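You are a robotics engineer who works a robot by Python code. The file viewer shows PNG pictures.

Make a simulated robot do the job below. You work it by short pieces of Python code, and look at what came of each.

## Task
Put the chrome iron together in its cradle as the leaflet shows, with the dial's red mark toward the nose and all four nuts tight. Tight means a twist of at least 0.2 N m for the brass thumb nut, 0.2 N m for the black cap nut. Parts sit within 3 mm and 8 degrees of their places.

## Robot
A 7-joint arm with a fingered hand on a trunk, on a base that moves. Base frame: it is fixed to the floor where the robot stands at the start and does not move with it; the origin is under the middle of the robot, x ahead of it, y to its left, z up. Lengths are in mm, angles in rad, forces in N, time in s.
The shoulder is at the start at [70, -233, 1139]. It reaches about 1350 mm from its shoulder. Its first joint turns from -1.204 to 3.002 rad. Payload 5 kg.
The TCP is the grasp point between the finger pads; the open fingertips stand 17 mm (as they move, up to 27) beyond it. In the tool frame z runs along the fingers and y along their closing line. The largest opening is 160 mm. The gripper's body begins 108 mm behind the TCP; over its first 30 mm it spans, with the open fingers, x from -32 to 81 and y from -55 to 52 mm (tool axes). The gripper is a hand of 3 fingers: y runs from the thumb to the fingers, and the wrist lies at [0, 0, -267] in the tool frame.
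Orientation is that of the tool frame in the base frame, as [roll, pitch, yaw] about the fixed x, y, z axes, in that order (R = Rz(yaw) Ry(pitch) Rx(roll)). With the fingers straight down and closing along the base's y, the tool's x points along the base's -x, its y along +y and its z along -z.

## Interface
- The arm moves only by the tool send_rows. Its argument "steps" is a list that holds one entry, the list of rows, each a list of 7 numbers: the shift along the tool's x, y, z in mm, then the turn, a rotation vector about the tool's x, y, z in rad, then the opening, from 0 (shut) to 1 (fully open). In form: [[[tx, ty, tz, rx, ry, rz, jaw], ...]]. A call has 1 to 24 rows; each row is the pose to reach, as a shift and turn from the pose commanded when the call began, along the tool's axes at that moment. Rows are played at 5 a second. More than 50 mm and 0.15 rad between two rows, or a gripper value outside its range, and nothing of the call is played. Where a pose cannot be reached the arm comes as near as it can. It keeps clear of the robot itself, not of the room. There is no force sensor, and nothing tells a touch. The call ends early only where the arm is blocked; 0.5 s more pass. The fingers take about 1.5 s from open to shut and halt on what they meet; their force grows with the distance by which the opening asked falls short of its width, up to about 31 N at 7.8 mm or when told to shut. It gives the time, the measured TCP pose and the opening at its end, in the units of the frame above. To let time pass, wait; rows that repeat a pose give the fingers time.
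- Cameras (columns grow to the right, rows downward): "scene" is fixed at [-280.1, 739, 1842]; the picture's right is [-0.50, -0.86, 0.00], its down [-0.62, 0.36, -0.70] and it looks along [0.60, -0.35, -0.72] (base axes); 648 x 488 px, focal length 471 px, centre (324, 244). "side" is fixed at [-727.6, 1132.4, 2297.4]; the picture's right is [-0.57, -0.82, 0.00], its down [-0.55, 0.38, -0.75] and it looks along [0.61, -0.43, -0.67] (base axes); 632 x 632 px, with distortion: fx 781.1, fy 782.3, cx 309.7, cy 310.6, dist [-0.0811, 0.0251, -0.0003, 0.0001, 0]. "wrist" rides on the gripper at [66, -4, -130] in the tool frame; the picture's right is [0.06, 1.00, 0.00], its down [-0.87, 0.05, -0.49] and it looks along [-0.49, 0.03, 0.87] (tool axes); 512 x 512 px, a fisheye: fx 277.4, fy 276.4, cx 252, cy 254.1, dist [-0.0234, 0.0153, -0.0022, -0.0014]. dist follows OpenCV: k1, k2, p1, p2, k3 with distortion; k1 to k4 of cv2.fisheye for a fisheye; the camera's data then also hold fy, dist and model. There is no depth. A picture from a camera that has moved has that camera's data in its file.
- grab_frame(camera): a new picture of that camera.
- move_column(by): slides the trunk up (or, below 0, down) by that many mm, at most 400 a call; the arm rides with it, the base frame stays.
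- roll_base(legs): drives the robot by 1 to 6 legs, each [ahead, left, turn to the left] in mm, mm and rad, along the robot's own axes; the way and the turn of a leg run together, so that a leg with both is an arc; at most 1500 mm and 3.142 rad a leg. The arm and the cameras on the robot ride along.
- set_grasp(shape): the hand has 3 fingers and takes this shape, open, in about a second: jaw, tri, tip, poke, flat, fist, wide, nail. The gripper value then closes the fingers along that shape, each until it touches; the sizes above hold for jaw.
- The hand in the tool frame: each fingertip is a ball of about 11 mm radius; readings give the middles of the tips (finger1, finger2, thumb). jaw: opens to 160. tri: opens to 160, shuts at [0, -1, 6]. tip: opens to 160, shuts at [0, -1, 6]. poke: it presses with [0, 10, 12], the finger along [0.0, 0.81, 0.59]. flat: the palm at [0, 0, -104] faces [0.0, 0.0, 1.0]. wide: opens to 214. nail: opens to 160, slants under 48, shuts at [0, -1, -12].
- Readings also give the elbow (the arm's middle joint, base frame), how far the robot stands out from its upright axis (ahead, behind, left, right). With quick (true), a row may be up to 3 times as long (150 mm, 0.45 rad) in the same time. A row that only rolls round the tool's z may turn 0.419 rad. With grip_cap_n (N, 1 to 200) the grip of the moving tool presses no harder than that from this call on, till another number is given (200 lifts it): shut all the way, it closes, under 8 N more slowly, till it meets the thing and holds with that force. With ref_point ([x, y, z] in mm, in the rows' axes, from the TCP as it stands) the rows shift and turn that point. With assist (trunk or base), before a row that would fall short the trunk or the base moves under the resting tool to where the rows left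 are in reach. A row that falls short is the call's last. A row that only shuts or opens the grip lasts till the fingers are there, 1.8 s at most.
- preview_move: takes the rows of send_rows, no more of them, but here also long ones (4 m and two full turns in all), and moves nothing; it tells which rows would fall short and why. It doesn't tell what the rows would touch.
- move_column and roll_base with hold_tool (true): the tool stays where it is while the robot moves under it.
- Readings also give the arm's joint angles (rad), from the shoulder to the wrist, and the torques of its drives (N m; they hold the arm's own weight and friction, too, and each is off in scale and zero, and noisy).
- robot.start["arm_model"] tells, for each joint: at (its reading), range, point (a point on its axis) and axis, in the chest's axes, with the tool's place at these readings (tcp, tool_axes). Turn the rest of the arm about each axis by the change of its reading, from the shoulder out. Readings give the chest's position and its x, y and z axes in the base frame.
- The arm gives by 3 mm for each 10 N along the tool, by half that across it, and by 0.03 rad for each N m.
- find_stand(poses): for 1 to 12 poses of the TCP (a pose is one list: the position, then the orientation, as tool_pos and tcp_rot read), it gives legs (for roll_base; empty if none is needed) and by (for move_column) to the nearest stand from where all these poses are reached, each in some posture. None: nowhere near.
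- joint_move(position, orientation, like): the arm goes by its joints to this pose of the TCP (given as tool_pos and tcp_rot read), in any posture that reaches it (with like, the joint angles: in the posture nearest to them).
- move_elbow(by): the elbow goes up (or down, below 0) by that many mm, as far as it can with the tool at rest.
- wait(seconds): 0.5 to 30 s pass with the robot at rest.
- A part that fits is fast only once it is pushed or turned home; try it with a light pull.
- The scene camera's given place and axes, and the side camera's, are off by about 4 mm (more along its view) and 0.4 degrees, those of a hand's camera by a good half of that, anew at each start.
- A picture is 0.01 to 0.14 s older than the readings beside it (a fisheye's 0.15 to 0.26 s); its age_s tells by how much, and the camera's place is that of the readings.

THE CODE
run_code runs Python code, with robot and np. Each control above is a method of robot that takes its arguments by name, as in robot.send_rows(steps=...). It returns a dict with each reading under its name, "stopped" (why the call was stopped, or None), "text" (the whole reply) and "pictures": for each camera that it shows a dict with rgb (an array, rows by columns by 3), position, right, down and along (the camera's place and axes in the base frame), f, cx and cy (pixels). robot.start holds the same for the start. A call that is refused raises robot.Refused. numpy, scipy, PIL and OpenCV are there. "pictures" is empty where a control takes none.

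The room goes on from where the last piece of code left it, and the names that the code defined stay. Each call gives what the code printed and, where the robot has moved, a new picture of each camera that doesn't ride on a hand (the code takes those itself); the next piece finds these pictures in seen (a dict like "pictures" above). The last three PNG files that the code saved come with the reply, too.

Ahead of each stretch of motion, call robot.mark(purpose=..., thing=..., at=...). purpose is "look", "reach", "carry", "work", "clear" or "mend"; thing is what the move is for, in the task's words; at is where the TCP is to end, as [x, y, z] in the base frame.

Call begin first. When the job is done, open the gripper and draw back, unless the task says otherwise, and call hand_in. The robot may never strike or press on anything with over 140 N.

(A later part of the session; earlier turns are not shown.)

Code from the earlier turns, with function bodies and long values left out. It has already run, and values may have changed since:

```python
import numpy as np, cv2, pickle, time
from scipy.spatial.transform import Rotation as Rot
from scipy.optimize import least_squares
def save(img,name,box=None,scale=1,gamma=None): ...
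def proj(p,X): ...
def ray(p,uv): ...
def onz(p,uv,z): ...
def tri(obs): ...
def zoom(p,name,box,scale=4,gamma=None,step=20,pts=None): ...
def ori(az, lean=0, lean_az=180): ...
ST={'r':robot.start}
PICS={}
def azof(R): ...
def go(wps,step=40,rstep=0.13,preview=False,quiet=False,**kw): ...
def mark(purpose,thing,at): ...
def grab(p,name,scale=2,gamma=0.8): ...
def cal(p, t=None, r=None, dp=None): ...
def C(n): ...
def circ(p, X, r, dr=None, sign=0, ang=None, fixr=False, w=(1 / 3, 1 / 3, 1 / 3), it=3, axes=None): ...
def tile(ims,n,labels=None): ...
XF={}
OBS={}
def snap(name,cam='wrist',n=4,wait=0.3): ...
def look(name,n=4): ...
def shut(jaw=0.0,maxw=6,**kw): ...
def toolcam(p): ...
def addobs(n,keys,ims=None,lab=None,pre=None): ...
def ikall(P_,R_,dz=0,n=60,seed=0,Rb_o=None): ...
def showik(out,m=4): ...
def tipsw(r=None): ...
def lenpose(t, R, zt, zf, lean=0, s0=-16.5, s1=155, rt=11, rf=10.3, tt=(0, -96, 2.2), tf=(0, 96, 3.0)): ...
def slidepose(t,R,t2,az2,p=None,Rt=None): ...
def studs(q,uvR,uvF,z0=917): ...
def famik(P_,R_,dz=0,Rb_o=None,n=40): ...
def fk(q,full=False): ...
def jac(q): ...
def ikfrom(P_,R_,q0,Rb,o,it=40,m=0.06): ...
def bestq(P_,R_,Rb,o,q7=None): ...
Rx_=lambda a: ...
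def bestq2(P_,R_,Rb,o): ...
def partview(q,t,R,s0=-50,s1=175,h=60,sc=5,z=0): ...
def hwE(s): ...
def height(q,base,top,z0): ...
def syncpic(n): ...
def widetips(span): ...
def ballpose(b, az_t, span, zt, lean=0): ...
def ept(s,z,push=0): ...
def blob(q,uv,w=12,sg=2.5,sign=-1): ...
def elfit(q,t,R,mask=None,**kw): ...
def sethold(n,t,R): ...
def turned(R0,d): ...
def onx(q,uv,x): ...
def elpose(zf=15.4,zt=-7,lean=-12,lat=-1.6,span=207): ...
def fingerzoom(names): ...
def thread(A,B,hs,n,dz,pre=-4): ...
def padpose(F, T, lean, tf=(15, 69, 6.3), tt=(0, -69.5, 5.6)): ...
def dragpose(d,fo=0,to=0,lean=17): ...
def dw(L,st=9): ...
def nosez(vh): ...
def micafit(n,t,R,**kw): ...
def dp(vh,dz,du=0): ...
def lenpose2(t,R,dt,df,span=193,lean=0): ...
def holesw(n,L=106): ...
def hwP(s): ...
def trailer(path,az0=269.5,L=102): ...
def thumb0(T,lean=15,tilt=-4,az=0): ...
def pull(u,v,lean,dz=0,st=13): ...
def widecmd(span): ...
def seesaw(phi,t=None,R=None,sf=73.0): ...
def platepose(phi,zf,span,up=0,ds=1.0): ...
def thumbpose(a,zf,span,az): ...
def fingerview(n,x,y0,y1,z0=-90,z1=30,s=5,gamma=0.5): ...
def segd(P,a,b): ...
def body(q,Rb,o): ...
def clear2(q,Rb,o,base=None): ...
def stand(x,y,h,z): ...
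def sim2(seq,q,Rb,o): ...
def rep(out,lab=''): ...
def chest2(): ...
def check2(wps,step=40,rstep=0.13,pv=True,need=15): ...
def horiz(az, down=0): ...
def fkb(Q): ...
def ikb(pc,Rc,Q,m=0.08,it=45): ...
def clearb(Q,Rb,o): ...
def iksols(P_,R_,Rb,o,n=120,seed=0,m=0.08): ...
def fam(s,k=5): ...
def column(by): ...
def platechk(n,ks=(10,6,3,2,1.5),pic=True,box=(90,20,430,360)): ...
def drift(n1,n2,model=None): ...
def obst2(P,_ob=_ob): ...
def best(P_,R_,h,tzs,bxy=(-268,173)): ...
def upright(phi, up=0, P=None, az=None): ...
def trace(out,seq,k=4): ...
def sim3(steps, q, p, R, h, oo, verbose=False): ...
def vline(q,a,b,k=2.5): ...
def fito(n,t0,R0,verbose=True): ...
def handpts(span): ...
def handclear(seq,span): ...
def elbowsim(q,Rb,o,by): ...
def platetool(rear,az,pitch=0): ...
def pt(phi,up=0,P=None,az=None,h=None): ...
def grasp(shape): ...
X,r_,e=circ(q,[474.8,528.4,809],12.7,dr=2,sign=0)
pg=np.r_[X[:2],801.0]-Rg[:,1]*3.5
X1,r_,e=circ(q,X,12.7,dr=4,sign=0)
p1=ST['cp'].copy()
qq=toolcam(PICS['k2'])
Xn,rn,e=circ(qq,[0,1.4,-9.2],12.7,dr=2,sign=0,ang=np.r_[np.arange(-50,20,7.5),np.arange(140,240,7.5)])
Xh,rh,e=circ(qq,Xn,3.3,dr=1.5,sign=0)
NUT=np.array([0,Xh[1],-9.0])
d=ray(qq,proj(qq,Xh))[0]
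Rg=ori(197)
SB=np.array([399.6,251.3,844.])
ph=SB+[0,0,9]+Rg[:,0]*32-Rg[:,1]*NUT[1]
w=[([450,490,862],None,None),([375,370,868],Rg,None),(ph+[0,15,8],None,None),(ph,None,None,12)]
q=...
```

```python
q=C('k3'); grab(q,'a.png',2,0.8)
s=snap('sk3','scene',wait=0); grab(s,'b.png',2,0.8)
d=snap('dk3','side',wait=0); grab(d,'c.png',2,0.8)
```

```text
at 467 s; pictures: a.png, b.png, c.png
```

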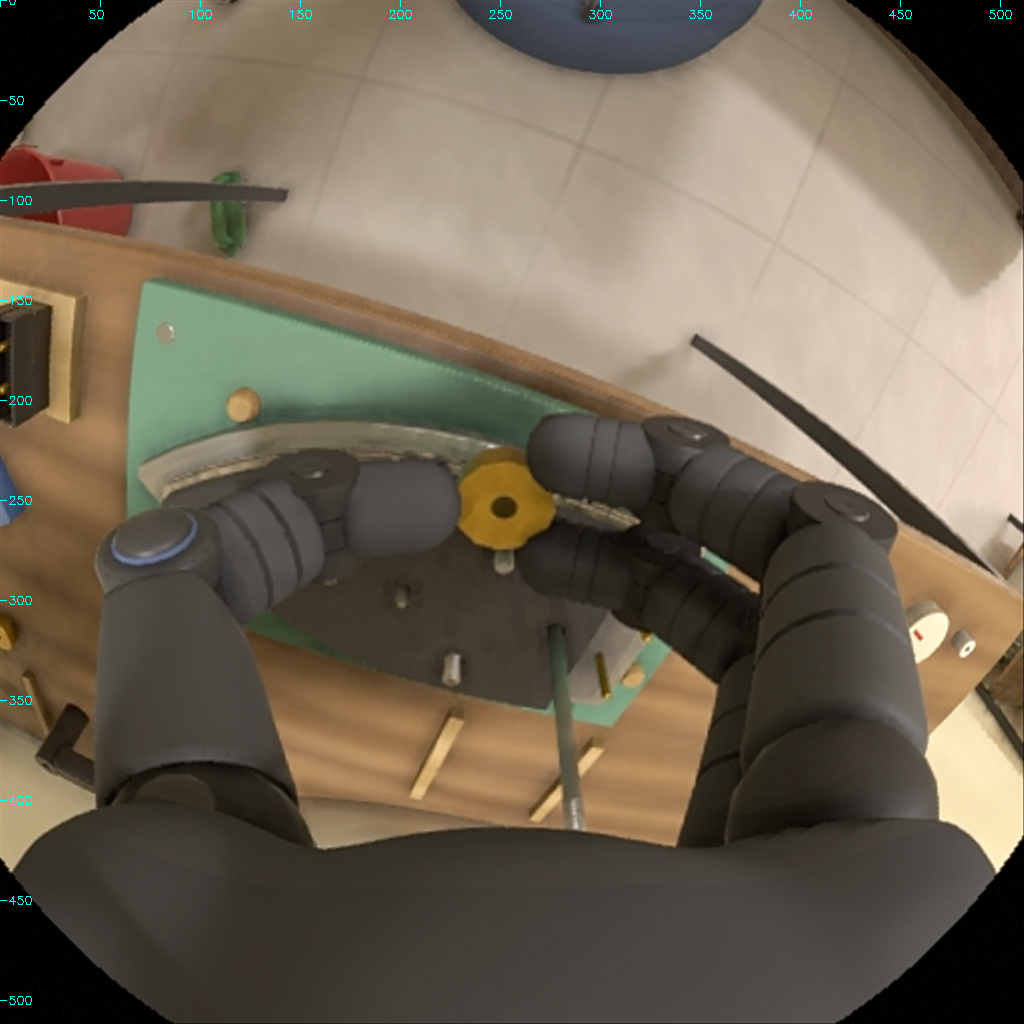

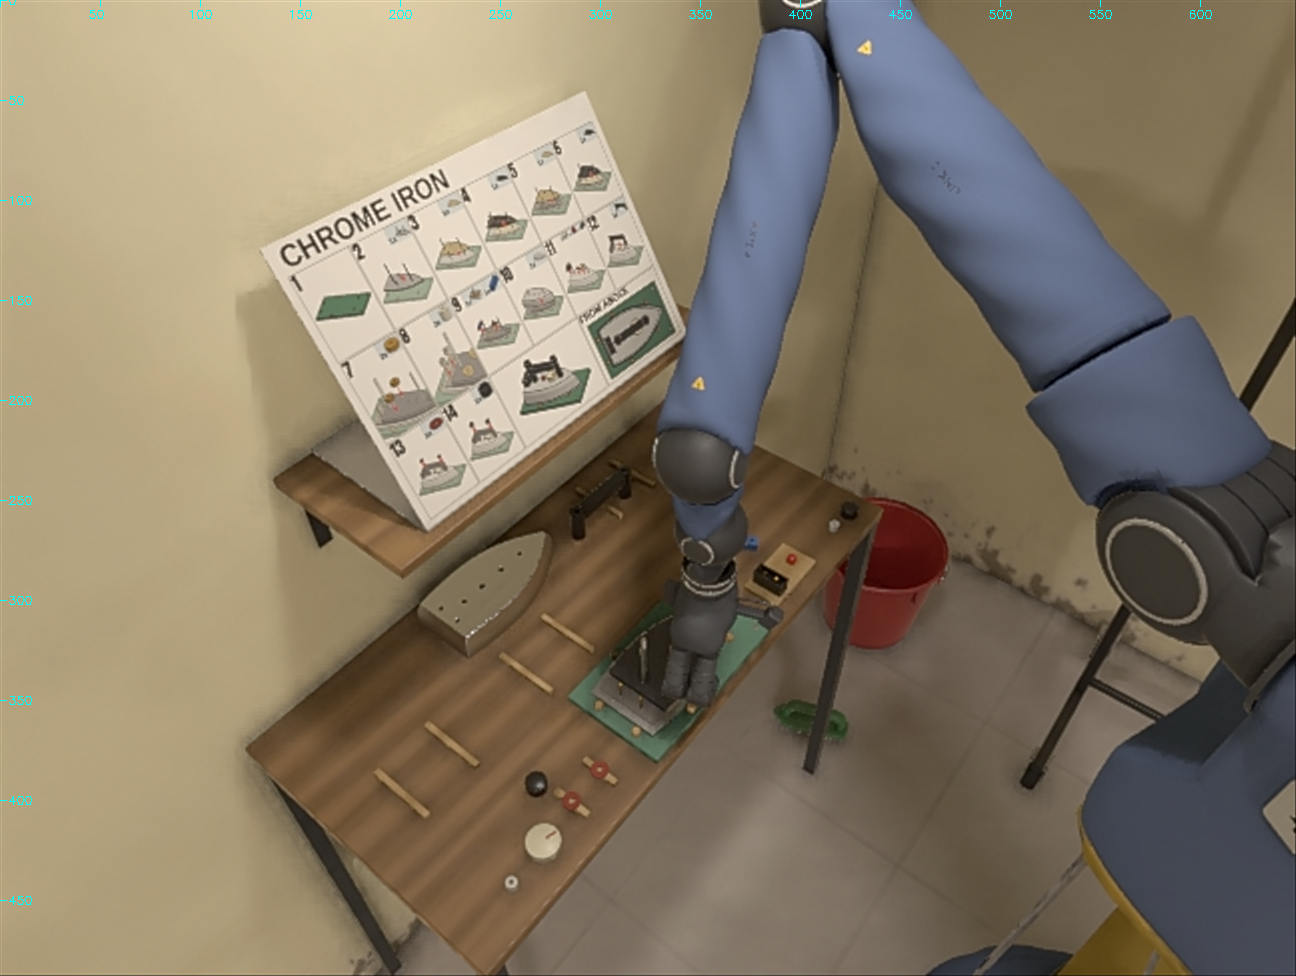

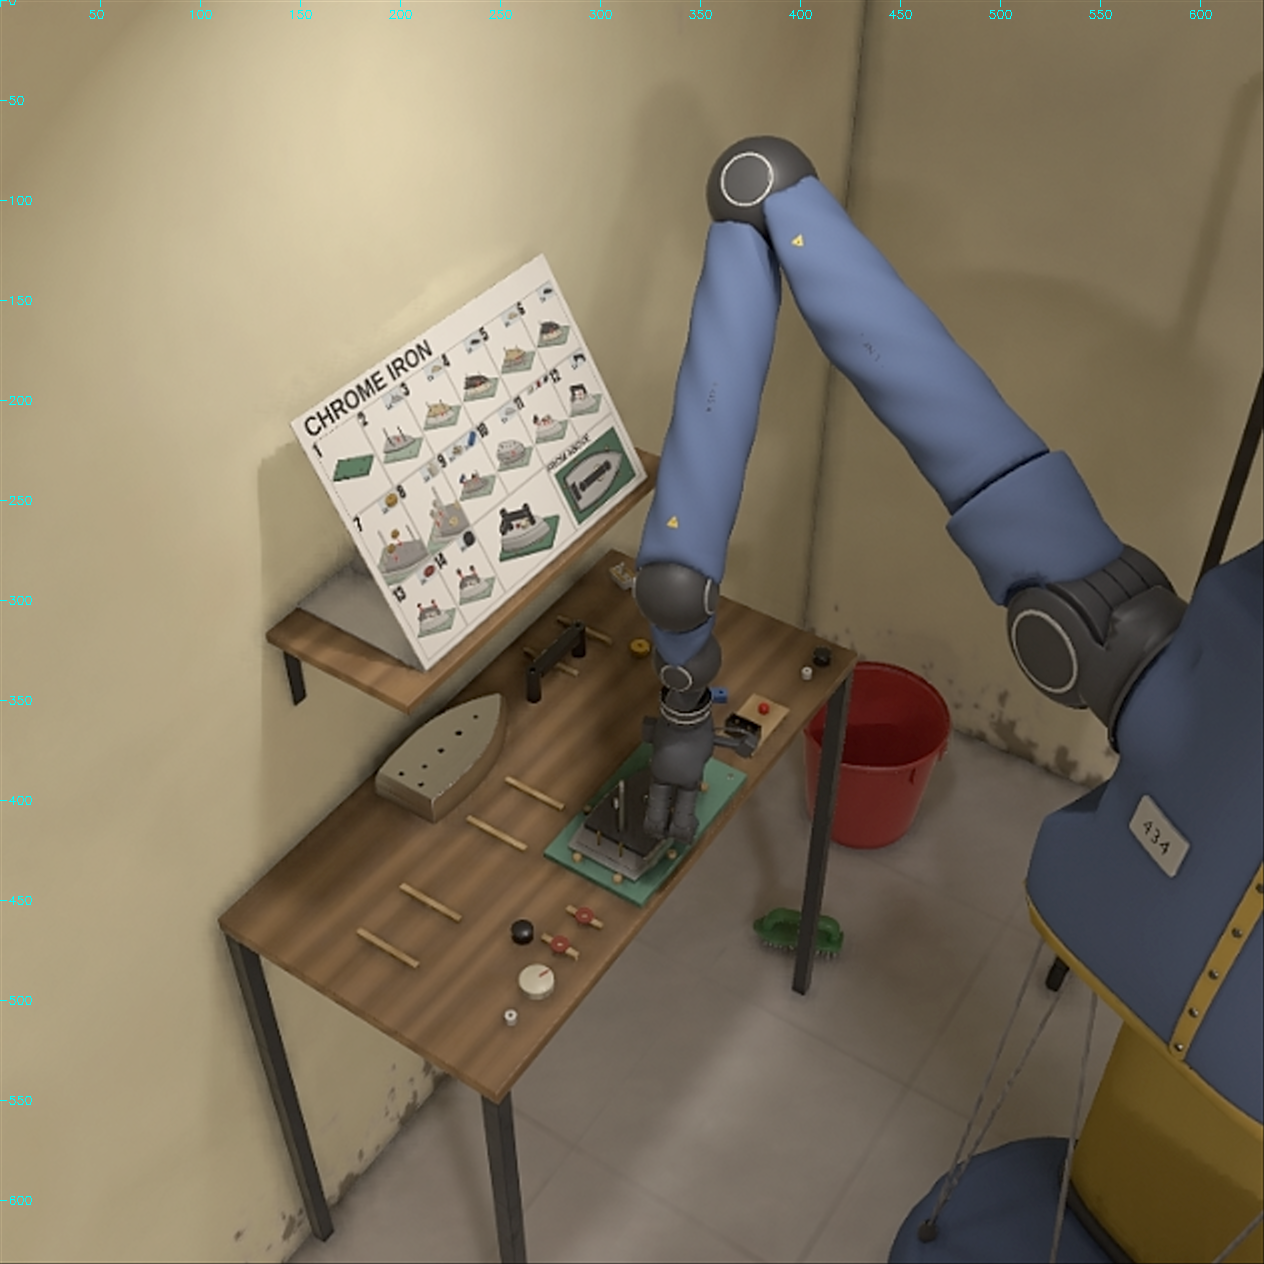

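View /workdir/runs/start0/lib.py

```text
     1	
     2	import numpy as np, cv2, pickle, time
     3	from PIL import Image, ImageDraw
     4	from scipy.spatial.transform import Rotation as Rot
     5	from scipy.optimize import least_squares
     6	def save(img,name,box=None,scale=1,gamma=None):
     7	    if gamma: img=(255*(img/255.)**gamma).astype(np.uint8)
     8	    im=Image.fromarray(img)
     9	    if box: im=im.crop(box)
    10	    if scale!=1: im=im.resize((int(im.width*scale),int(im.height*scale)),Image.BICUBIC)
    11	    im.save(name)
    12	def camR(p):
    13	    R=np.array([p['right'],p['down'],p['along']],float).T
    14	    u,s,vt=np.linalg.svd(R); return u@vt
    15	def KK(p): return np.array([[p['f'],0,p['cx']],[0,p.get('fy',p['f']),p['cy']],[0,0,1.]])
    16	def proj(p,X):
    17	    X=np.atleast_2d(np.array(X,float)); c=(X-np.array(p['position']))@camR(p)
    18	    fx,fy=p['f'],p.get('fy',p['f'])
    19	    m=p.get('model')
    20	    if m=='fisheye':
    21	        r=np.hypot(c[:,0],c[:,1]); th=np.arctan2(r,c[:,2]); k=p['dist']
    22	        td=th*(1+k[0]*th**2+k[1]*th**4+k[2]*th**6+k[3]*th**8)
    23	        s=td/np.maximum(r,1e-9); x=c[:,0]*s; y=c[:,1]*s
    24	    else:
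    25	        x=c[:,0]/c[:,2]; y=c[:,1]/c[:,2]
    26	        if m=='radial':
    27	            k1,k2,p1,p2,k3=p['dist']; r2=x*x+y*y; g=1+k1*r2+k2*r2**2+k3*r2**3
    28	            x,y=x*g+2*p1*x*y+p2*(r2+2*x*x), y*g+p1*(r2+2*y*y)+2*p2*x*y
    29	    return np.stack([fx*x+p['cx'],fy*y+p['cy']],1)
    30	def ray(p,uv):
    31	    uv=np.atleast_2d(np.array(uv,float)); m=p.get('model')
    32	    x=(uv[:,0]-p['cx'])/p['f']; y=(uv[:,1]-p['cy'])/p.get('fy',p['f'])
    33	    if m=='fisheye':
    34	        td=np.hypot(x,y); th=td.copy(); k=p['dist']
    35	        for i in range(20): th=td/(1+k[0]*th**2+k[1]*th**4+k[2]*th**6+k[3]*th**8)
    36	        s=np.sin(th)/np.maximum(td,1e-9); d=np.stack([x*s,y*s,np.cos(th)],1)
    37	    else:
    38	        if m=='radial':
    39	            n=cv2.undistortPoints(uv.reshape(-1,1,2),KK(p),np.array(p['dist'],float)).reshape(-1,2); x,y=n[:,0],n[:,1]
    40	        d=np.stack([x,y,np.ones_like(x)],1); d/=np.linalg.norm(d,axis=1)[:,None]
    41	    return d@camR(p).T
    42	def onz(p,uv,z):
    43	    d=ray(p,uv); o=np.array(p['position'],float); t=(z-o[2])/d[:,2]
    44	    return o+d*t[:,None]
    45	def tri(obs):
    46	    A=np.zeros((3,3)); b=np.zeros(3)
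    47	    for p,uv in obs:
    48	        d=ray(p,uv)[0]; M=np.eye(3)-np.outer(d,d); A+=M; b+=M@np.array(p['position'],float)
    49	    X=np.linalg.solve(A,b)
    50	    return X,[np.round(proj(p,X)[0]-np.array(uv),2).tolist() for p,uv in obs]
    51	def ortho(p,x0,x1,y0,y1,z,s=2.0):
    52	    # picture up = +x, left = +y ; s px per mm
    53	    H=int((x1-x0)*s); W=int((y1-y0)*s)
    54	    xs=x1-(np.arange(H)+.5)/s; ys=y1-(np.arange(W)+.5)/s
    55	    G=np.stack(np.broadcast_arrays(xs[:,None],ys[None,:],np.full((1,1),float(z))),-1).reshape(-1,3)
    56	    uv=proj(p,G).reshape(H,W,2).astype(np.float32)
    57	    return cv2.remap(p['rgb'],uv[...,0],uv[...,1],cv2.INTER_CUBIC)
    58	def grid(img,x0,x1,y0,y1,s,step=50,gamma=None,full=False):
    59	    if gamma: img=(255*(img/255.)**gamma).astype(np.uint8)
    60	    img=np.ascontiguousarray(img.copy())
    61	    xs=np.arange(np.ceil(x0/step)*step,x1+1e-6,step); ys=np.arange(np.ceil(y0/step)*step,y1+1e-6,step)
    62	    for x in xs:
    63	        r=int(round((x1-x)*s-.5)); cv2.putText(img,'%g'%x,(2,r+4),0,0.45,(0,255,255),1)
    64	        for y in ys:
    65	            c=int(round((y1-y)*s-.5)); cv2.drawMarker(img,(c,r),(0,255,255),cv2.MARKER_CROSS,5,1)
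    66	    for y in ys:
    67	        c=int(round((y1-y)*s-.5)); cv2.putText(img,'%g'%y,(c-12,12),0,0.45,(0,255,255),1)
    68	    return img
    69	def osave(p,name,x0,x1,y0,y1,z,s=2.0,step=50,gamma=None):
    70	    save(grid(ortho(p,x0,x1,y0,y1,z,s),x0,x1,y0,y1,s,step,gamma),name)
    71	def zoom(p,name,box,scale=4,gamma=None,step=20,pts=None):
    72	    img=p['rgb'] if isinstance(p,dict) else p
    73	    x0,y0,x1,y1=box
    74	    W=int((x1-x0)*scale); H=int((y1-y0)*scale)
    75	    M=np.array([[1/scale,0,x0],[0,1/scale,y0]],float)
    76	    o=cv2.warpAffine(img,M,(W,H),flags=cv2.INTER_CUBIC|cv2.WARP_INVERSE_MAP)
    77	    if gamma: o=(255*(o/255.)**gamma).astype(np.uint8)
    78	    o=np.ascontiguousarray(o)
    79	    for u in range(int(np.ceil(x0/step)*step),int(x1),step):
    80	        c=int((u-x0)*scale); cv2.line(o,(c,0),(c,6),(0,255,255),1); cv2.putText(o,str(u),(c-12,18),0,0.4,(0,255,255),1)
    81	    for v in range(int(np.ceil(y0/step)*step),int(y1),step):
    82	        r=int((v-y0)*scale); cv2.line(o,(0,r),(6,r),(0,255,255),1); cv2.putText(o,str(v),(8,r+4),0,0.4,(0,255,255),1)
    83	    if pts is not None:
    84	        for q in np.atleast_2d(pts):
    85	            cv2.circle(o,(int(round((q[0]-x0)*scale)),int(round((q[1]-y0)*scale))),2,(255,0,255),-1)
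    86	    if name: save(o,name)
    87	    return o
    88	np.set_printoptions(precision=2,suppress=True,linewidth=160)
    89	
```

```python
q=C('k3'); qt=toolcam(PICS['k3'])
X=onz(q,(251.6,283.6),844)[0]; print('stud B',X, 'A',onz(q,(225.3,340.7),844)[0], 'SB',SB,'NUT',NUT)
print(PICS['k3']['tp'],ST['cp'],azof(PICS['k3']['tR']),azof(ST['cR']))
for z in(-8,-9.4,-11):
    print(z,circ(qt,[0,1.5,z],3.3,dr=1.5,sign=1), circ(qt,[0,1.5,z],12,dr=2,sign=0))
zoom(q,'a.png',(215,215,295,305),12,0.6,10,pts=np.vstack([proj(q,[X,X-[0,0,14.5]]),proj(qt,[[0,1.5,-9.4]])]))
zoom(q,'b.png',(185,275,325,365),8,0.6,10,pts=proj(q,[[455.6,251.9,844],[455.6,251.9,829.5],[427.3,281.6,829.5],[427.9,224.3,839],[427.9,224.3,829.5]]))
```

```text
stud B [399.03 251.97 844.  ] A [454.62 252.34 844.  ] SB [399.6 251.3 844. ] NUT [ 0.    1.52 -9.  ]
[369.49 239.71 852.7 ] [369.44 240.49 853.  ] 197.22212882317356 197.0
-8 (array([-1.29,  1.23, -8.  ]), np.float64(3.2572415610584264), 0.05134033686314354) (array([-1.35,  1.21, -8.  ]), np.float64(12.611800226076442), 0.17768081928496393)
-9.4 (array([-0.5 ,  1.18, -9.4 ]), np.float64(3.2198789144090276), 0.05061641239860992) (array([-0.56,  1.16, -9.4 ]), np.float64(12.466462835539094), 0.177842718719187)
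-11 (array([  0.4 ,   1.13, -11.  ]), np.float64(3.177199211799319), 0.04987671103925129) (array([  0.34,   1.1 , -11.  ]), np.float64(12.300220265796456), 0.17727883552024604)
at 467 s; pictures: a.png, b.png
```

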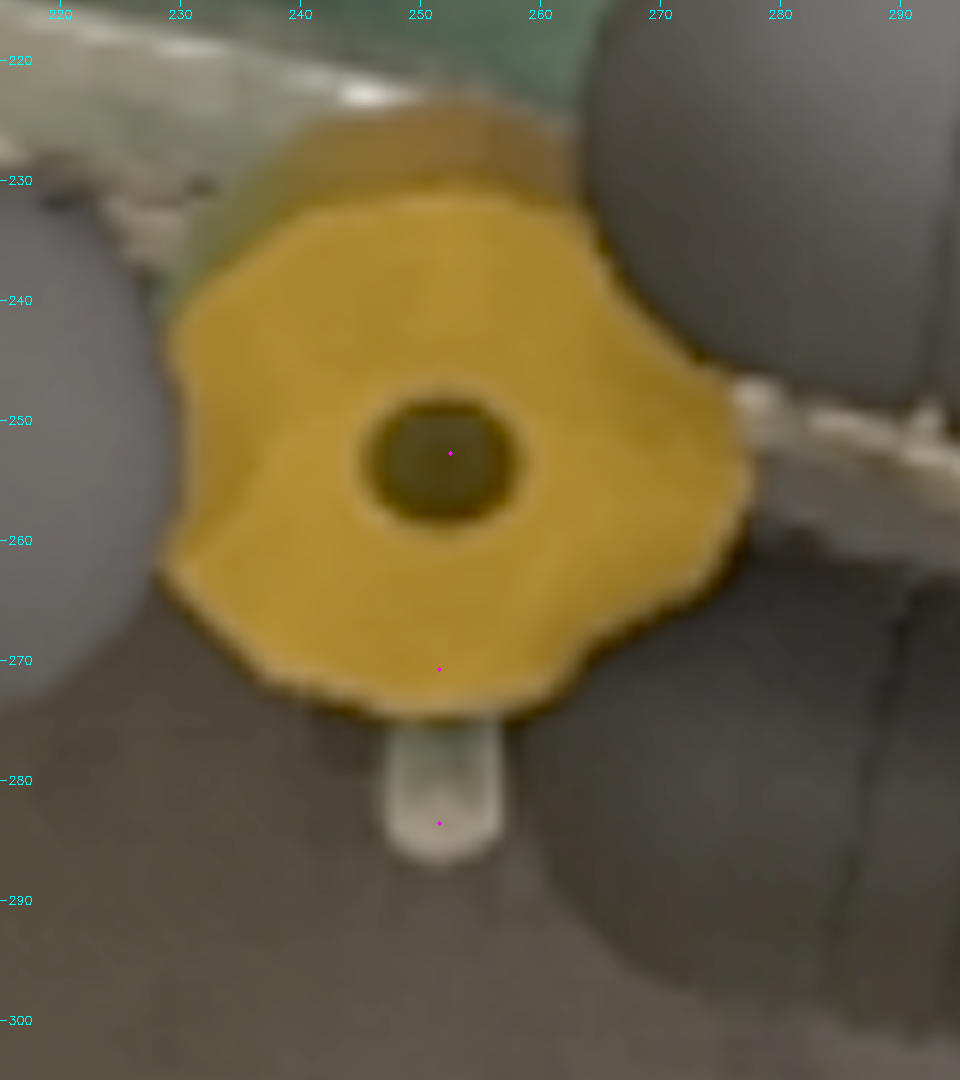

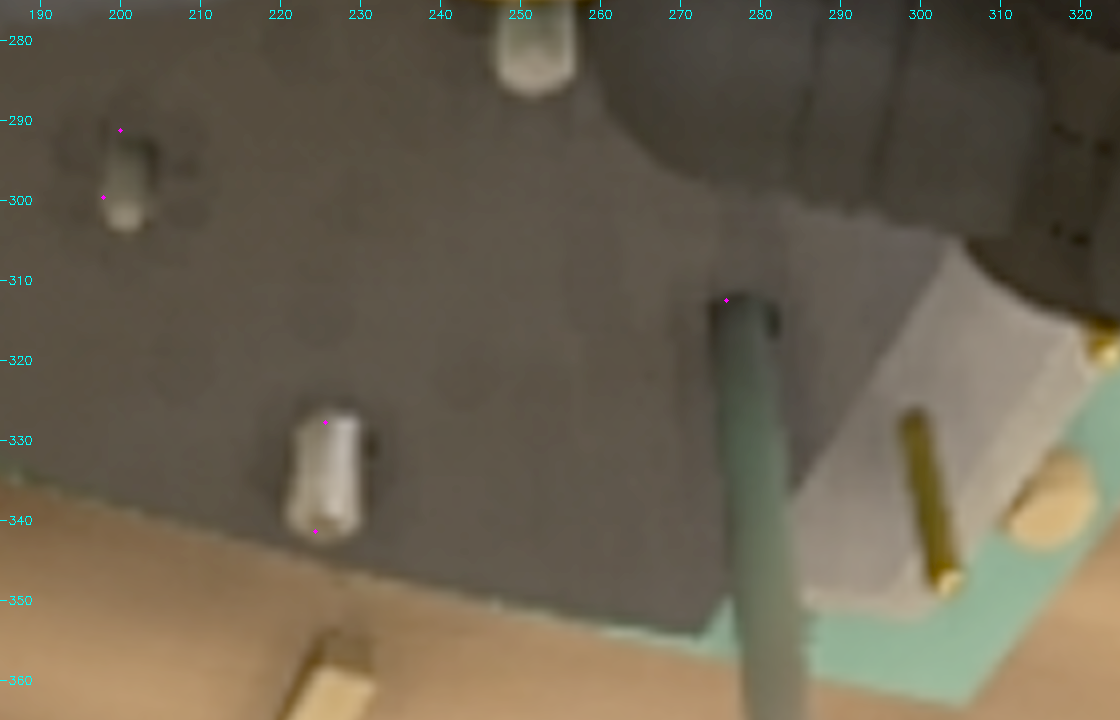

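```python
for h in(7,8,9,10): print(h,proj(qt,[[12.2,1.2,-9.4],[12.2,1.2,-9.4+h]]).ravel())
X=onz(q,(251.6,283.3),844)[0]; NUT=np.array([-0.4,1.2,0.])
syncpic('k3'); R=ST['cR'].copy()
p=X-R@NUT; p[2]=847.5
print(X,p)
mark('carry','brass thumb nut',[p[0],p[1],833])
wps=[(p+[0,0,3],None,None,17),(p,None,None)]
if check2(wps,need=10):
    go(wps); q4=cal(look('k4')); zoom(q4,'a.png',(170,200,340,370),6,0.6,10,pts=proj(q4,[[454.62,252.34,844],X,X-[0,0,14.5]]))
```

```text
7 [253.44 230.49 253.34 224.68]
8 [253.44 230.49 253.32 223.9 ]
9 [253.44 230.49 253.31 223.12]
10 [253.44 230.49 253.3  222.36]
[398.82 251.89 844.  ] [398.79 250.63 847.5 ]
sim q [-0.05  2.06 -0.7   2.37 -0.71 -0.11  1.44] elb [ 453.  -22. 1531.] err 0.0 {'studs': 30} margin 0.11 j4
3 rows: every row is in reach
t 468.2 p [399.25 251.44 850.  ] az 196.76 z [0.002, -0.007, -1.0] open 13.7 stop None
   q [-0.049, 2.053, -0.686, 2.375, -0.726, -0.119, 1.459] elb [ 448.  -19. 1535.] chest z 1296.5 tq [11.52, 42.03, 8.12, -2.46, -1.37, -0.77, 0.03]
   meas-cmd [0.45 0.81 2.5 ] [-0.47 -0.08 -0.46]
at 469 s; pictures: scene, side, a.png
```

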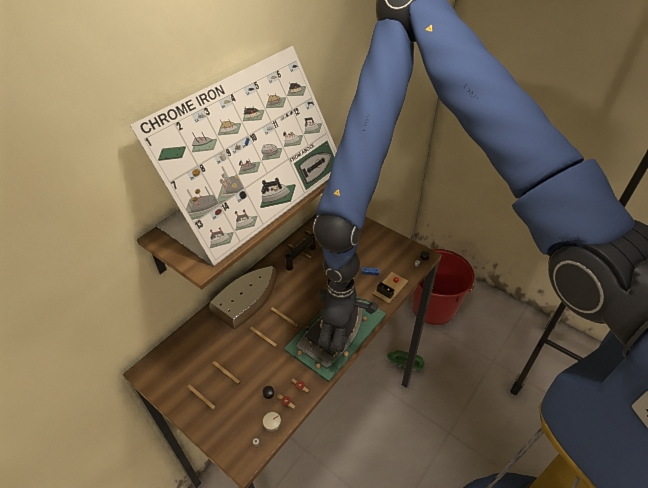

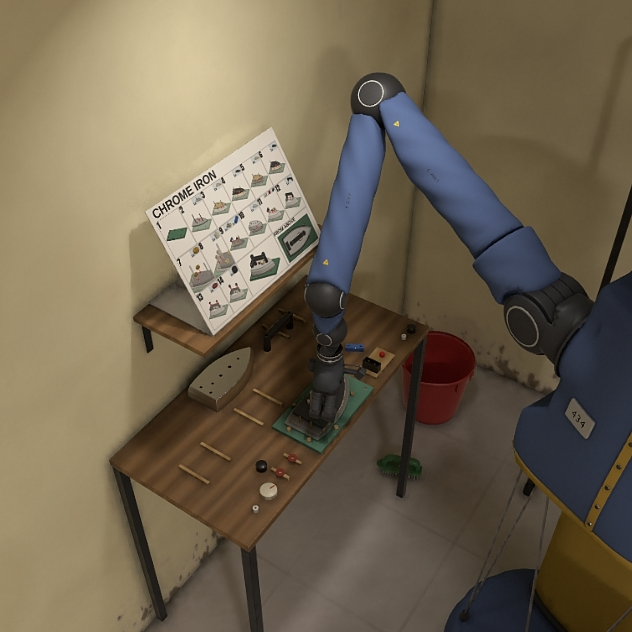

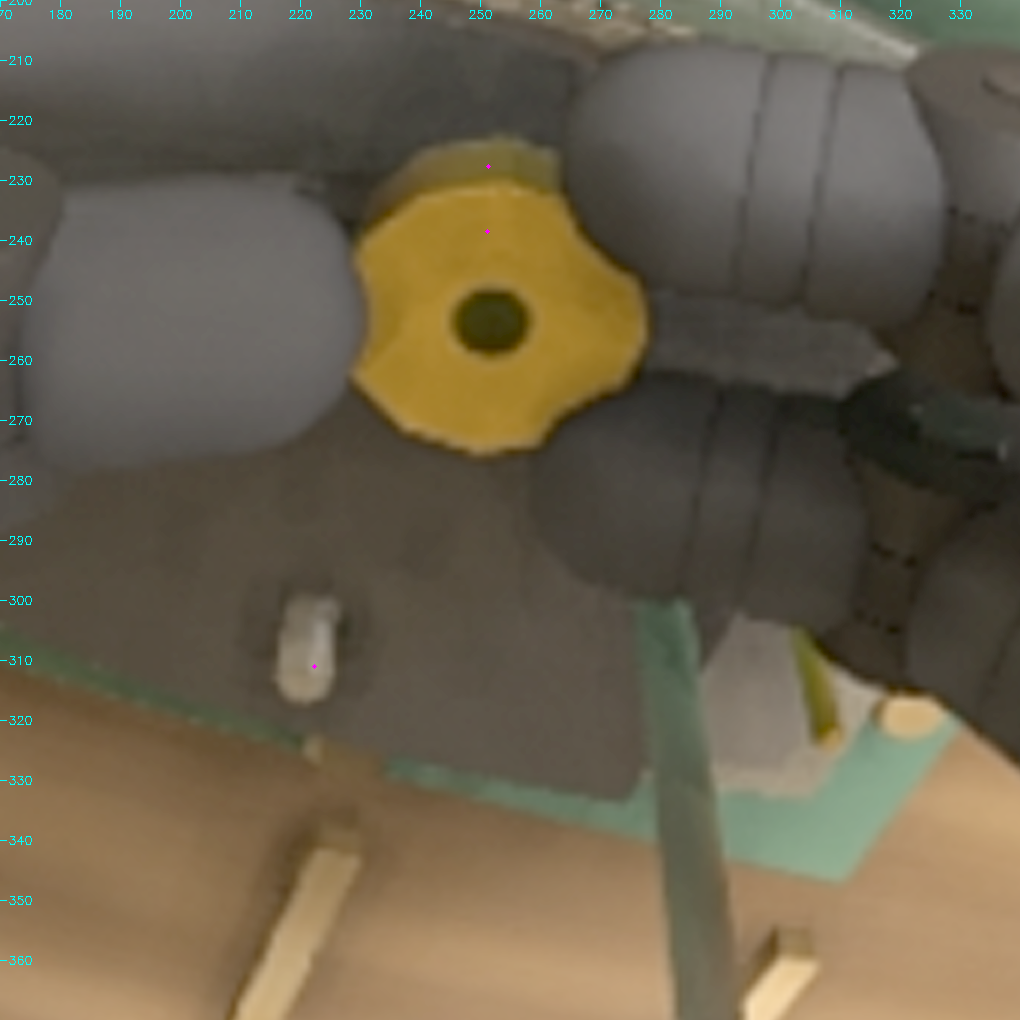

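```python
print(PICS['k4']['tp'],azof(PICS['k4']['tR']),PICS['k4']['tR'][:,2],PICS['k3']['tR'][:,2])
a=zoom(C('k3'),None,(205,315,245,355),16,0.6,10); b=zoom(C('k4'),None,(200,290,240,330),16,0.6,10)
c=zoom(C('k3'),None,(285,320,325,360),16,0.6,10); d=zoom(C('k4'),None,(292,296,332,336),16,0.6,10)
save(tile([a,b,c,d],2),'a.png')
grab(C('k4'),'b.png',2,0.7)
```

```text
[399.4  251.27 849.8 ] 196.76376258706892 [ 0.   -0.01 -1.  ] [ 0.  0. -1.]
at 469 s; pictures: a.png, b.png
```

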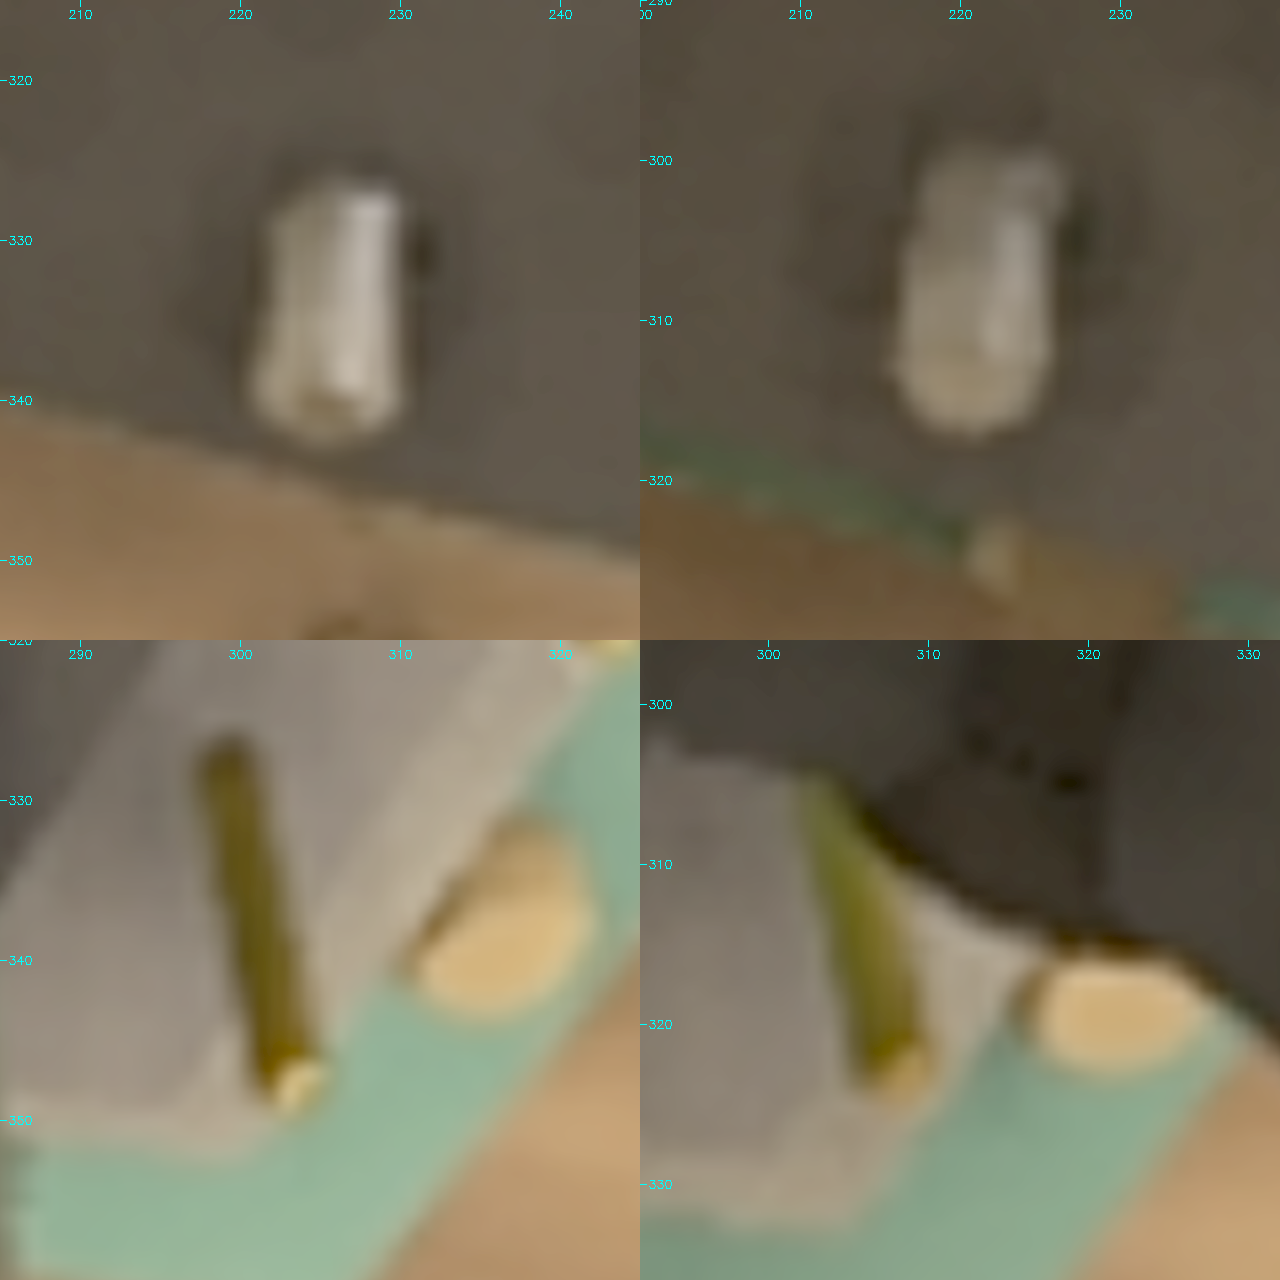

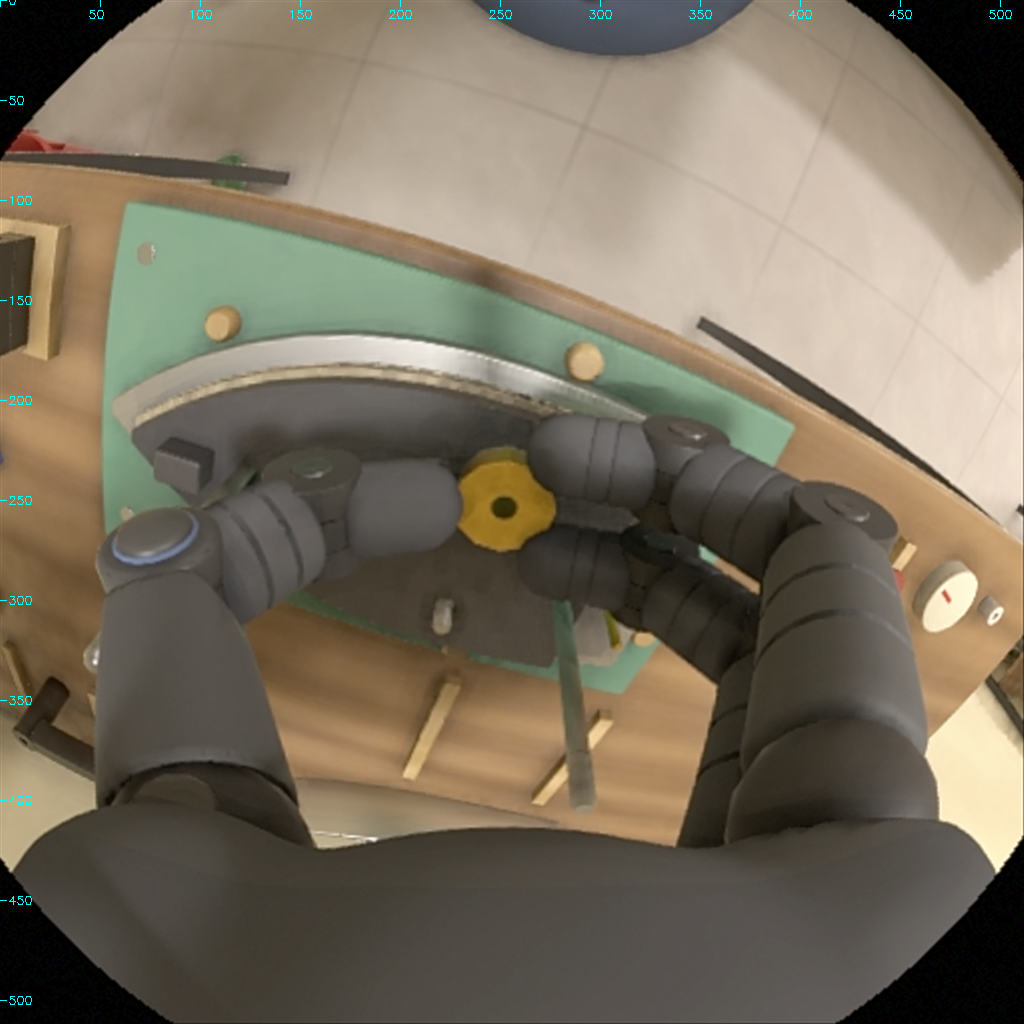

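```python
zoom(C('k4'),'a.png',(275,385,310,415),20,0.7,10)
ims=[];lab=[]
addobs('k3',['scrN','pegNN','pegRF'],ims,lab); addobs('k4',['scrN','pegNN','pegSN'],ims,lab)
save(tile(ims,3,lab),'b.png')
for k in [('scrN','k3'),('pegNN','k3'),('pegRF','k3'),('scrN','k4'),('pegNN','k4'),('pegSN','k4')]: print(k,OBS[k],proj(C(k[1]),XF[k[0]]))
print(tri([(C('k3'),(225.4,340.7)),(C('k4'),(220.8,314.2))]),tri([(C('k3'),(303.7,348.0)),(C('k4'),(308.2,323.0))]))
print(proj(C('k4'),[[427.3,281.6,919.9]]))
```

```text
('scrN', 'k3') [ 82.17 166.45] [[ 82.23 165.92]]
('pegNN', 'k3') [119.39 204.22] [[119.5  203.14]]
('pegRF', 'k3') [316.48 339.92] [[316.62 339.12]]
('scrN', 'k4') [ 72.75 126.7 ] [[ 74.98 124.06]]
('pegNN', 'k4') [112.64 161.13] [[111.1 159.5]]
('pegSN', 'k4') [293.28 181.71] [[293.7  178.83]]
(array([467.63, 254.77, 832.43]), [[-0.98, 0.29], [1.1, -0.32]]) (array([454.85, 318.19, 832.01]), [[-0.94, -0.01], [1.04, 0.01]])
[[292.97 400.42]]
at 469 s; pictures: a.png, b.png
```

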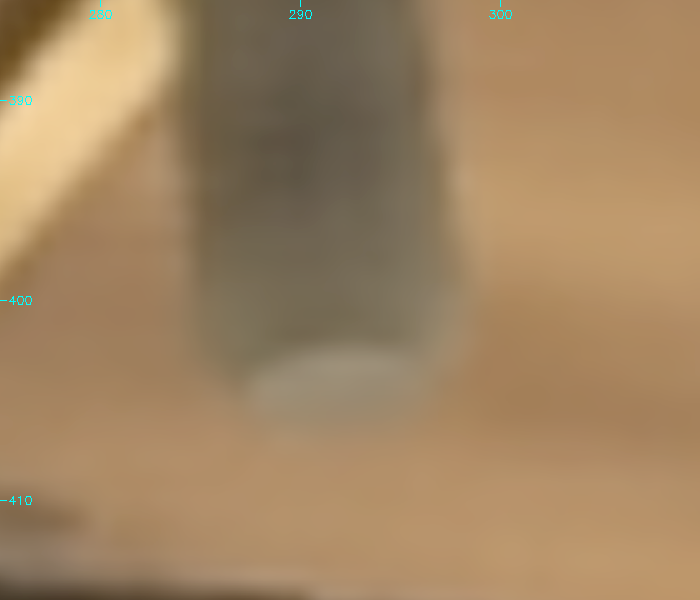

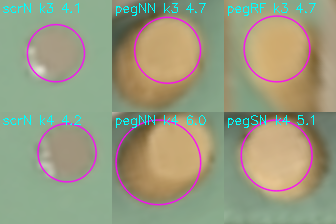

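```python
def bundle(names,obs,pri,sp=(0.8,0.8,0.8,.005,.005,.005),extra=None,verbose=True,spx=0.5):
    # obs: {(key,name):uv}; pri: {key:(X,sig3)}
    keys=list(pri); n=len(names)
    def un(x): return {nm:x[6*i:6*i+6] for i,nm in enumerate(names)},{k:np.array(pri[k][0],float)+x[6*n+3*i:6*n+3*i+3] for i,k in enumerate(keys)}
    def f(x):
        dp,P=un(x); cs={nm:cal(PICS[nm],dp=dp[nm]) for nm in names}
        r=[(proj(cs[nm],P[k])[0]-np.array(uv))/spx for (k,nm),uv in obs.items()]
        r+=[dp[nm]/np.array(sp) for nm in names]+[(P[k]-np.array(pri[k][0],float))/np.array(pri[k][1],float) for k in keys]
        if extra: r+=[np.atleast_1d(extra(P))]
        return np.concatenate(r)
    s=least_squares(f,np.zeros(6*n+3*len(keys)),x_scale=np.r_[np.tile([1,1,1,.01,.01,.01],n),np.ones(3*len(keys))],loss='soft_l1',f_scale=1.5)
    dp,P=un(s.x)
    if verbose:
        for nm in names: print(nm,'dp',dp[nm][:3],np.degrees(dp[nm][3:]))
        print({'%s/%s'%kk:(s.fun[2*i:2*i+2]*spx).round(1).tolist() for i,kk in enumerate(obs)})
    return dp,P
def intool(nm,dp,X):
    p=PICS[nm]; tR=Rot.from_rotvec(dp[nm][3:]).as_matrix()@p['tR']; return (np.array(X)-p['tp']-dp[nm][:3])@tR
def track(a,b,uv,uv2,w=9):
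    g=lambda n:cv2.GaussianBlur(cv2.cvtColor(PICS[n]['rgb'],cv2.COLOR_RGB2GRAY),(0,0),0.7)
    o,st,e=cv2.calcOpticalFlowPyrLK(g(a),g(b),np.float32([[uv]]),np.float32([[uv2]]),winSize=(w,w),maxLevel=0,flags=cv2.OPTFLOW_USE_INITIAL_FLOW); return o[0,0]
obs={('scrN','k3'):OBS['scrN','k3'],('scrN','k4'):OBS['scrN','k4'],('pegNN','k3'):OBS['pegNN','k3'],('pegRF','k3'):OBS['pegRF','k3'],('pegRF','k4'):(321.8,319.3),('pegSN','k4'):OBS['pegSN','k4'],
 ('A','k3'):(225.4,340.7),('A','k4'):(220.8,314.2),('B','k3'):(251.6,283.5),('post','k3'):(303.7,348.0),('post','k4'):(308.2,323.0),('rear','k4'):(291.9,404.6)}
pri={k:(XF[k],(.7,.7,.7)) for k in('scrN','pegNN','pegRF','pegSN')}
pri.update(A=([455.6,251.9,844],(1,1,2)),B=([399.6,251.3,844],(1,1,2)),post=([443,310,844],(2,2,3)),rear=([427.3,281.6,919.9],(.7,.7,1)))
for k,a,b,z in[('legL',(348,170),(351,160.5),0),('legR',(143,97.5),(143.5,89),0),('sp',(483,323.5),(495.5,305.5),810),('st1',(229,357),(226,339),805),('st2',(298,373),(303,358),805)]:
    b2=track('k3','k4',a,b); print(k,b2); obs[k,'k3']=a; obs[k,'k4']=b2; pri[k]=(onz(C('k3'),a,z)[0],(30,30,3 if z else 15))
dp,P=bundle(['k3','k4'],obs,pri,extra=lambda P:[(P['A'][2]-P['B'][2])/0.1,(np.linalg.norm(P['A']-P['B'])-56)/0.3])
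print({k:P[k].round(1).tolist() for k in('A','B','post','rear')}); print('B in tool k4',intool('k4',dp,P['B']),'k3',intool('k3',dp,P['B']))
```

```text
legL [351.41 161.41]
legR [144.15  89.07]
sp [497.1  306.81]
st1 [220.98 350.11]
st2 [302.28 359.26]
k3 dp [ 0.01 -0.38  0.19] [ 0.03  0.05 -0.12]
k4 dp [-1.67  0.22 -1.43] [0.08 0.04 0.08]
{'scrN/k3': [0.1, 0.1], 'scrN/k4': [-0.0, -0.2], 'pegNN/k3': [0.1, -0.1], 'pegRF/k3': [-0.1, 0.0], 'pegRF/k4': [0.3, -0.3], 'pegSN/k4': [-0.1, 0.0], 'A/k3': [0.2, 0.1], 'A/k4': [-0.3, 0.0], 'B/k3': [-0.0, -0.1], 'post/k3': [-0.2, -0.3], 'post/k4': [0.2, 0.3], 'rear/k4': [-0.1, 0.0], 'legL/k3': [0.1, -0.3], 'legL/k4': [-0.1, 0.3], 'legR/k3': [0.1, -0.2], 'legR/k4': [-0.1, 0.2], 'sp/k3': [0.1, -0.1], 'sp/k4': [-0.1, 0.1], 'st1/k3': [-3.6, 7.5], 'st1/k4': [1.6, -1.3], 'st2/k3': [0.2, 0.1], 'st2/k4': [-0.2, -0.0]}
{'A': [455.4, 252.2, 843.4], 'B': [399.5, 251.7, 843.4], 'post': [442.4, 309.8, 844.4], 'rear': [427.1, 281.9, 919.8]}
B in tool k4 [-1.71 -0.3   4.99] k3 [-32.27   2.97   9.51]
at 469 s; pictures: none, as the robot has not moved
```

```python
def tmove(d,**kw):
    return (ST['cp']+ST['cR']@np.array(d,float),None,None)
P_iron=dict(P)
go([tmove([-1.3,-1.5,1.5]),tmove([-1.3,-1.5,4.5])]); q5=cal(look('k5'))
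def loc(nm,prev,keys,P,obs,w=9):
    # camera pose of picture nm from features tracked from picture prev
    o={}
    for k in keys:
        g=proj(C(nm),P[k])[0]+np.array(obs[k,prev])-proj(C(prev),P[k])[0]
        o[k,nm]=track(prev,nm,tuple(obs[k,prev]),tuple(g),w)
    obs.update(o)
    return bundle([nm],o,{k:(P[k],(.05,.05,.05)) for k in keys},sp=(1.5,1.5,1.5,.007,.007,.007))[0]
d5=loc('k5','k4',['scrN','pegSN','A','post','rear','legL','legR','sp','st2'],P,obs); print('B in tool',intool('k5',d5,P['B']))
qt=toolcam(PICS['k5']); print(circ(qt,[-0.5,1.2,-9.4],3.3,dr=1.5,sign=1))
zoom(q5,'a.png',(200,205,320,325),8,0.6,10)
```

```text
t 469.5 p [400.79 253.2  843.9 ] az 196.76 z [0.012, -0.013, -1.0] open 13.8 stop None
   q [-0.059, 2.044, -0.675, 2.37, -0.737, -0.129, 1.466] elb [ 451.  -17. 1533.] chest z 1296.5 tq [11.38, 42.73, 7.01, -3.98, -2.41, -1.26, -0.18]
   meas-cmd [0.31 3.62 0.9 ] [-0.77 -0.65 -0.46]
k5 dp [-0.65 -0.65  0.72] [-0.04 -0.04 -0.15]
{'scrN/k5': [-0.7, -0.5], 'pegSN/k5': [-0.6, 0.5], 'A/k5': [-0.5, 0.4], 'post/k5': [-0.3, 1.2], 'rear/k5': [61.6, -107.1], 'legL/k5': [0.7, 0.0], 'legR/k5': [0.2, -0.1], 'sp/k5': [0.3, 0.1], 'st2/k5': [-0.0, -0.3]}
B in tool [ 0.85 -0.56  1.23]
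(array([-0.55,  1.5 , -9.4 ]), np.float64(3.2552466853148223), 0.07929682178055397)
at 470 s; pictures: scene, side, a.png
```

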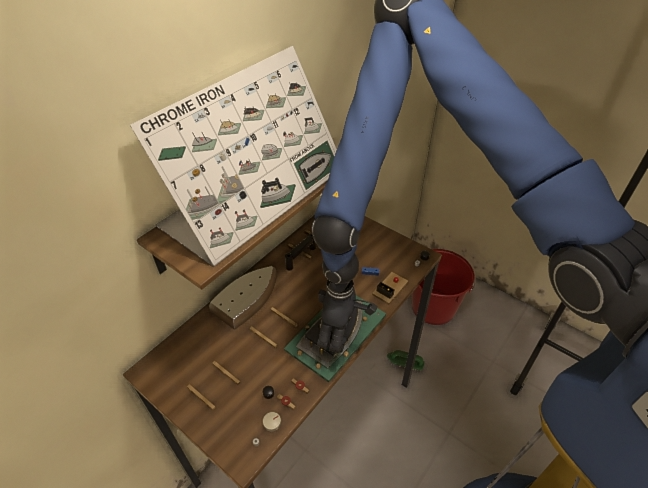

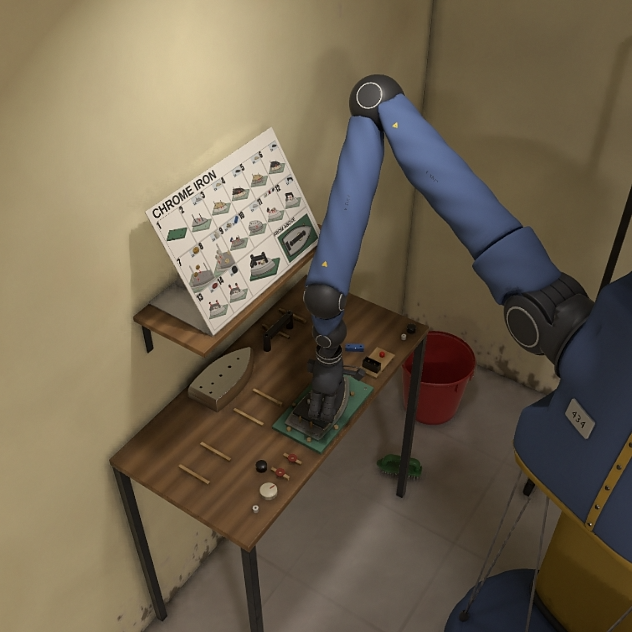

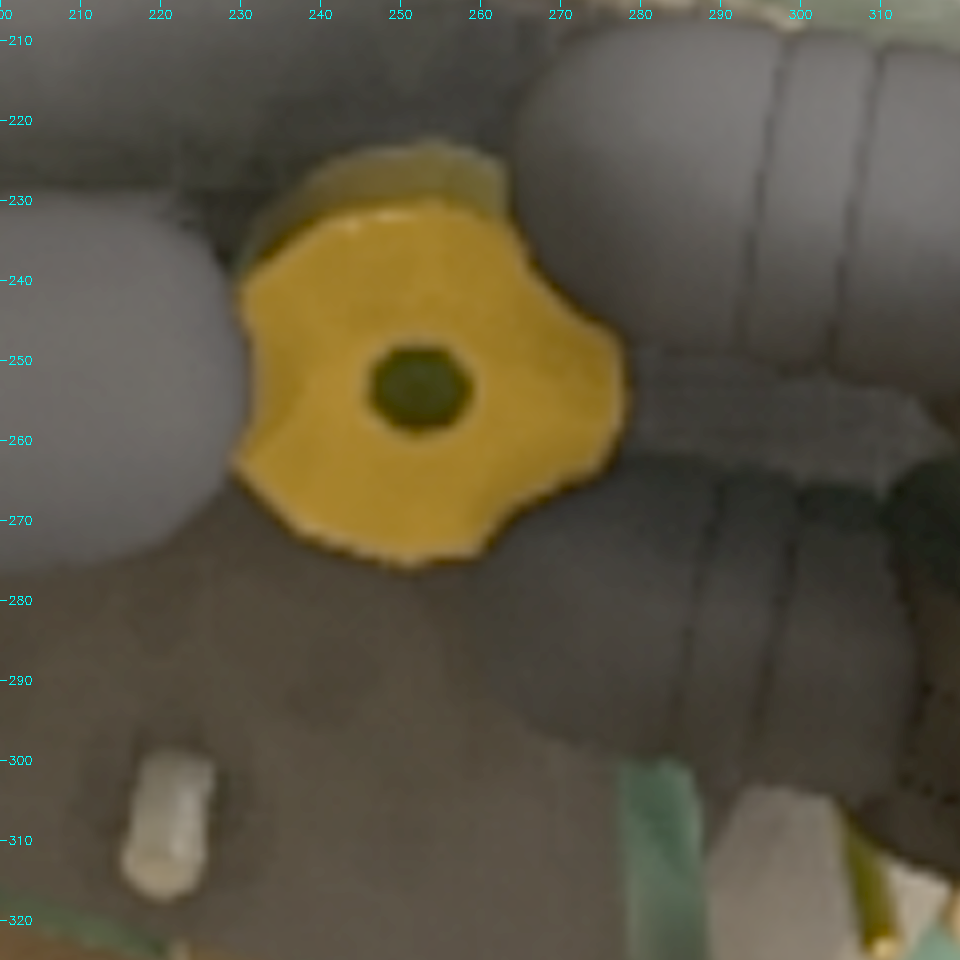

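```python
SBv=P['B'].copy(); NUT=np.array([-0.4,1.2,0.])
def over(X,az,z,c=None):
    R=ori(az); p=np.array(X,float)-R@(NUT if c is None else c); p[2]=z; return p,R
p1,R1=over(SBv,199,850); p2,R2=over(SBv,218,850); p3,R3=over(SBv,286,848.5)
off=np.array([-2,6,0.])
wps=[(p1+off,R1,None),(p2+off*0.7,R2,None),(p3,R3,None)]
mark('mend','brass thumb nut',p3)
if check2(wps,rstep=0.15,need=10):
    go(wps,rstep=0.145); q6=cal(look('k6')); grab(q6,'a.png',2,0.7)
```

```text
sim q [-0.09  2.09 -0.69  2.37 -0.66 -0.1  -0.11] elb [ 449.   -4. 1546.] err 0.0 {'studs': 25} margin 0.14 j4
12 rows: every row is in reach
t 472.9 p [402.58 252.29 849.7 ] az 285.80 z [-0.001, -0.0, -1.0] open 12.8 stop None
   q [-0.106, 2.096, -0.679, 2.367, -0.651, -0.101, -0.101] elb [ 446.    1. 1554.] chest z 1296.4 tq [14.71, 39.46, 8.7, 0.47, -0.01, -0.05, 0.04]
   meas-cmd [1.85 0.68 1.2 ] [-0.01  0.03 -0.2 ]
at 473 s; pictures: scene, side, a.png
```

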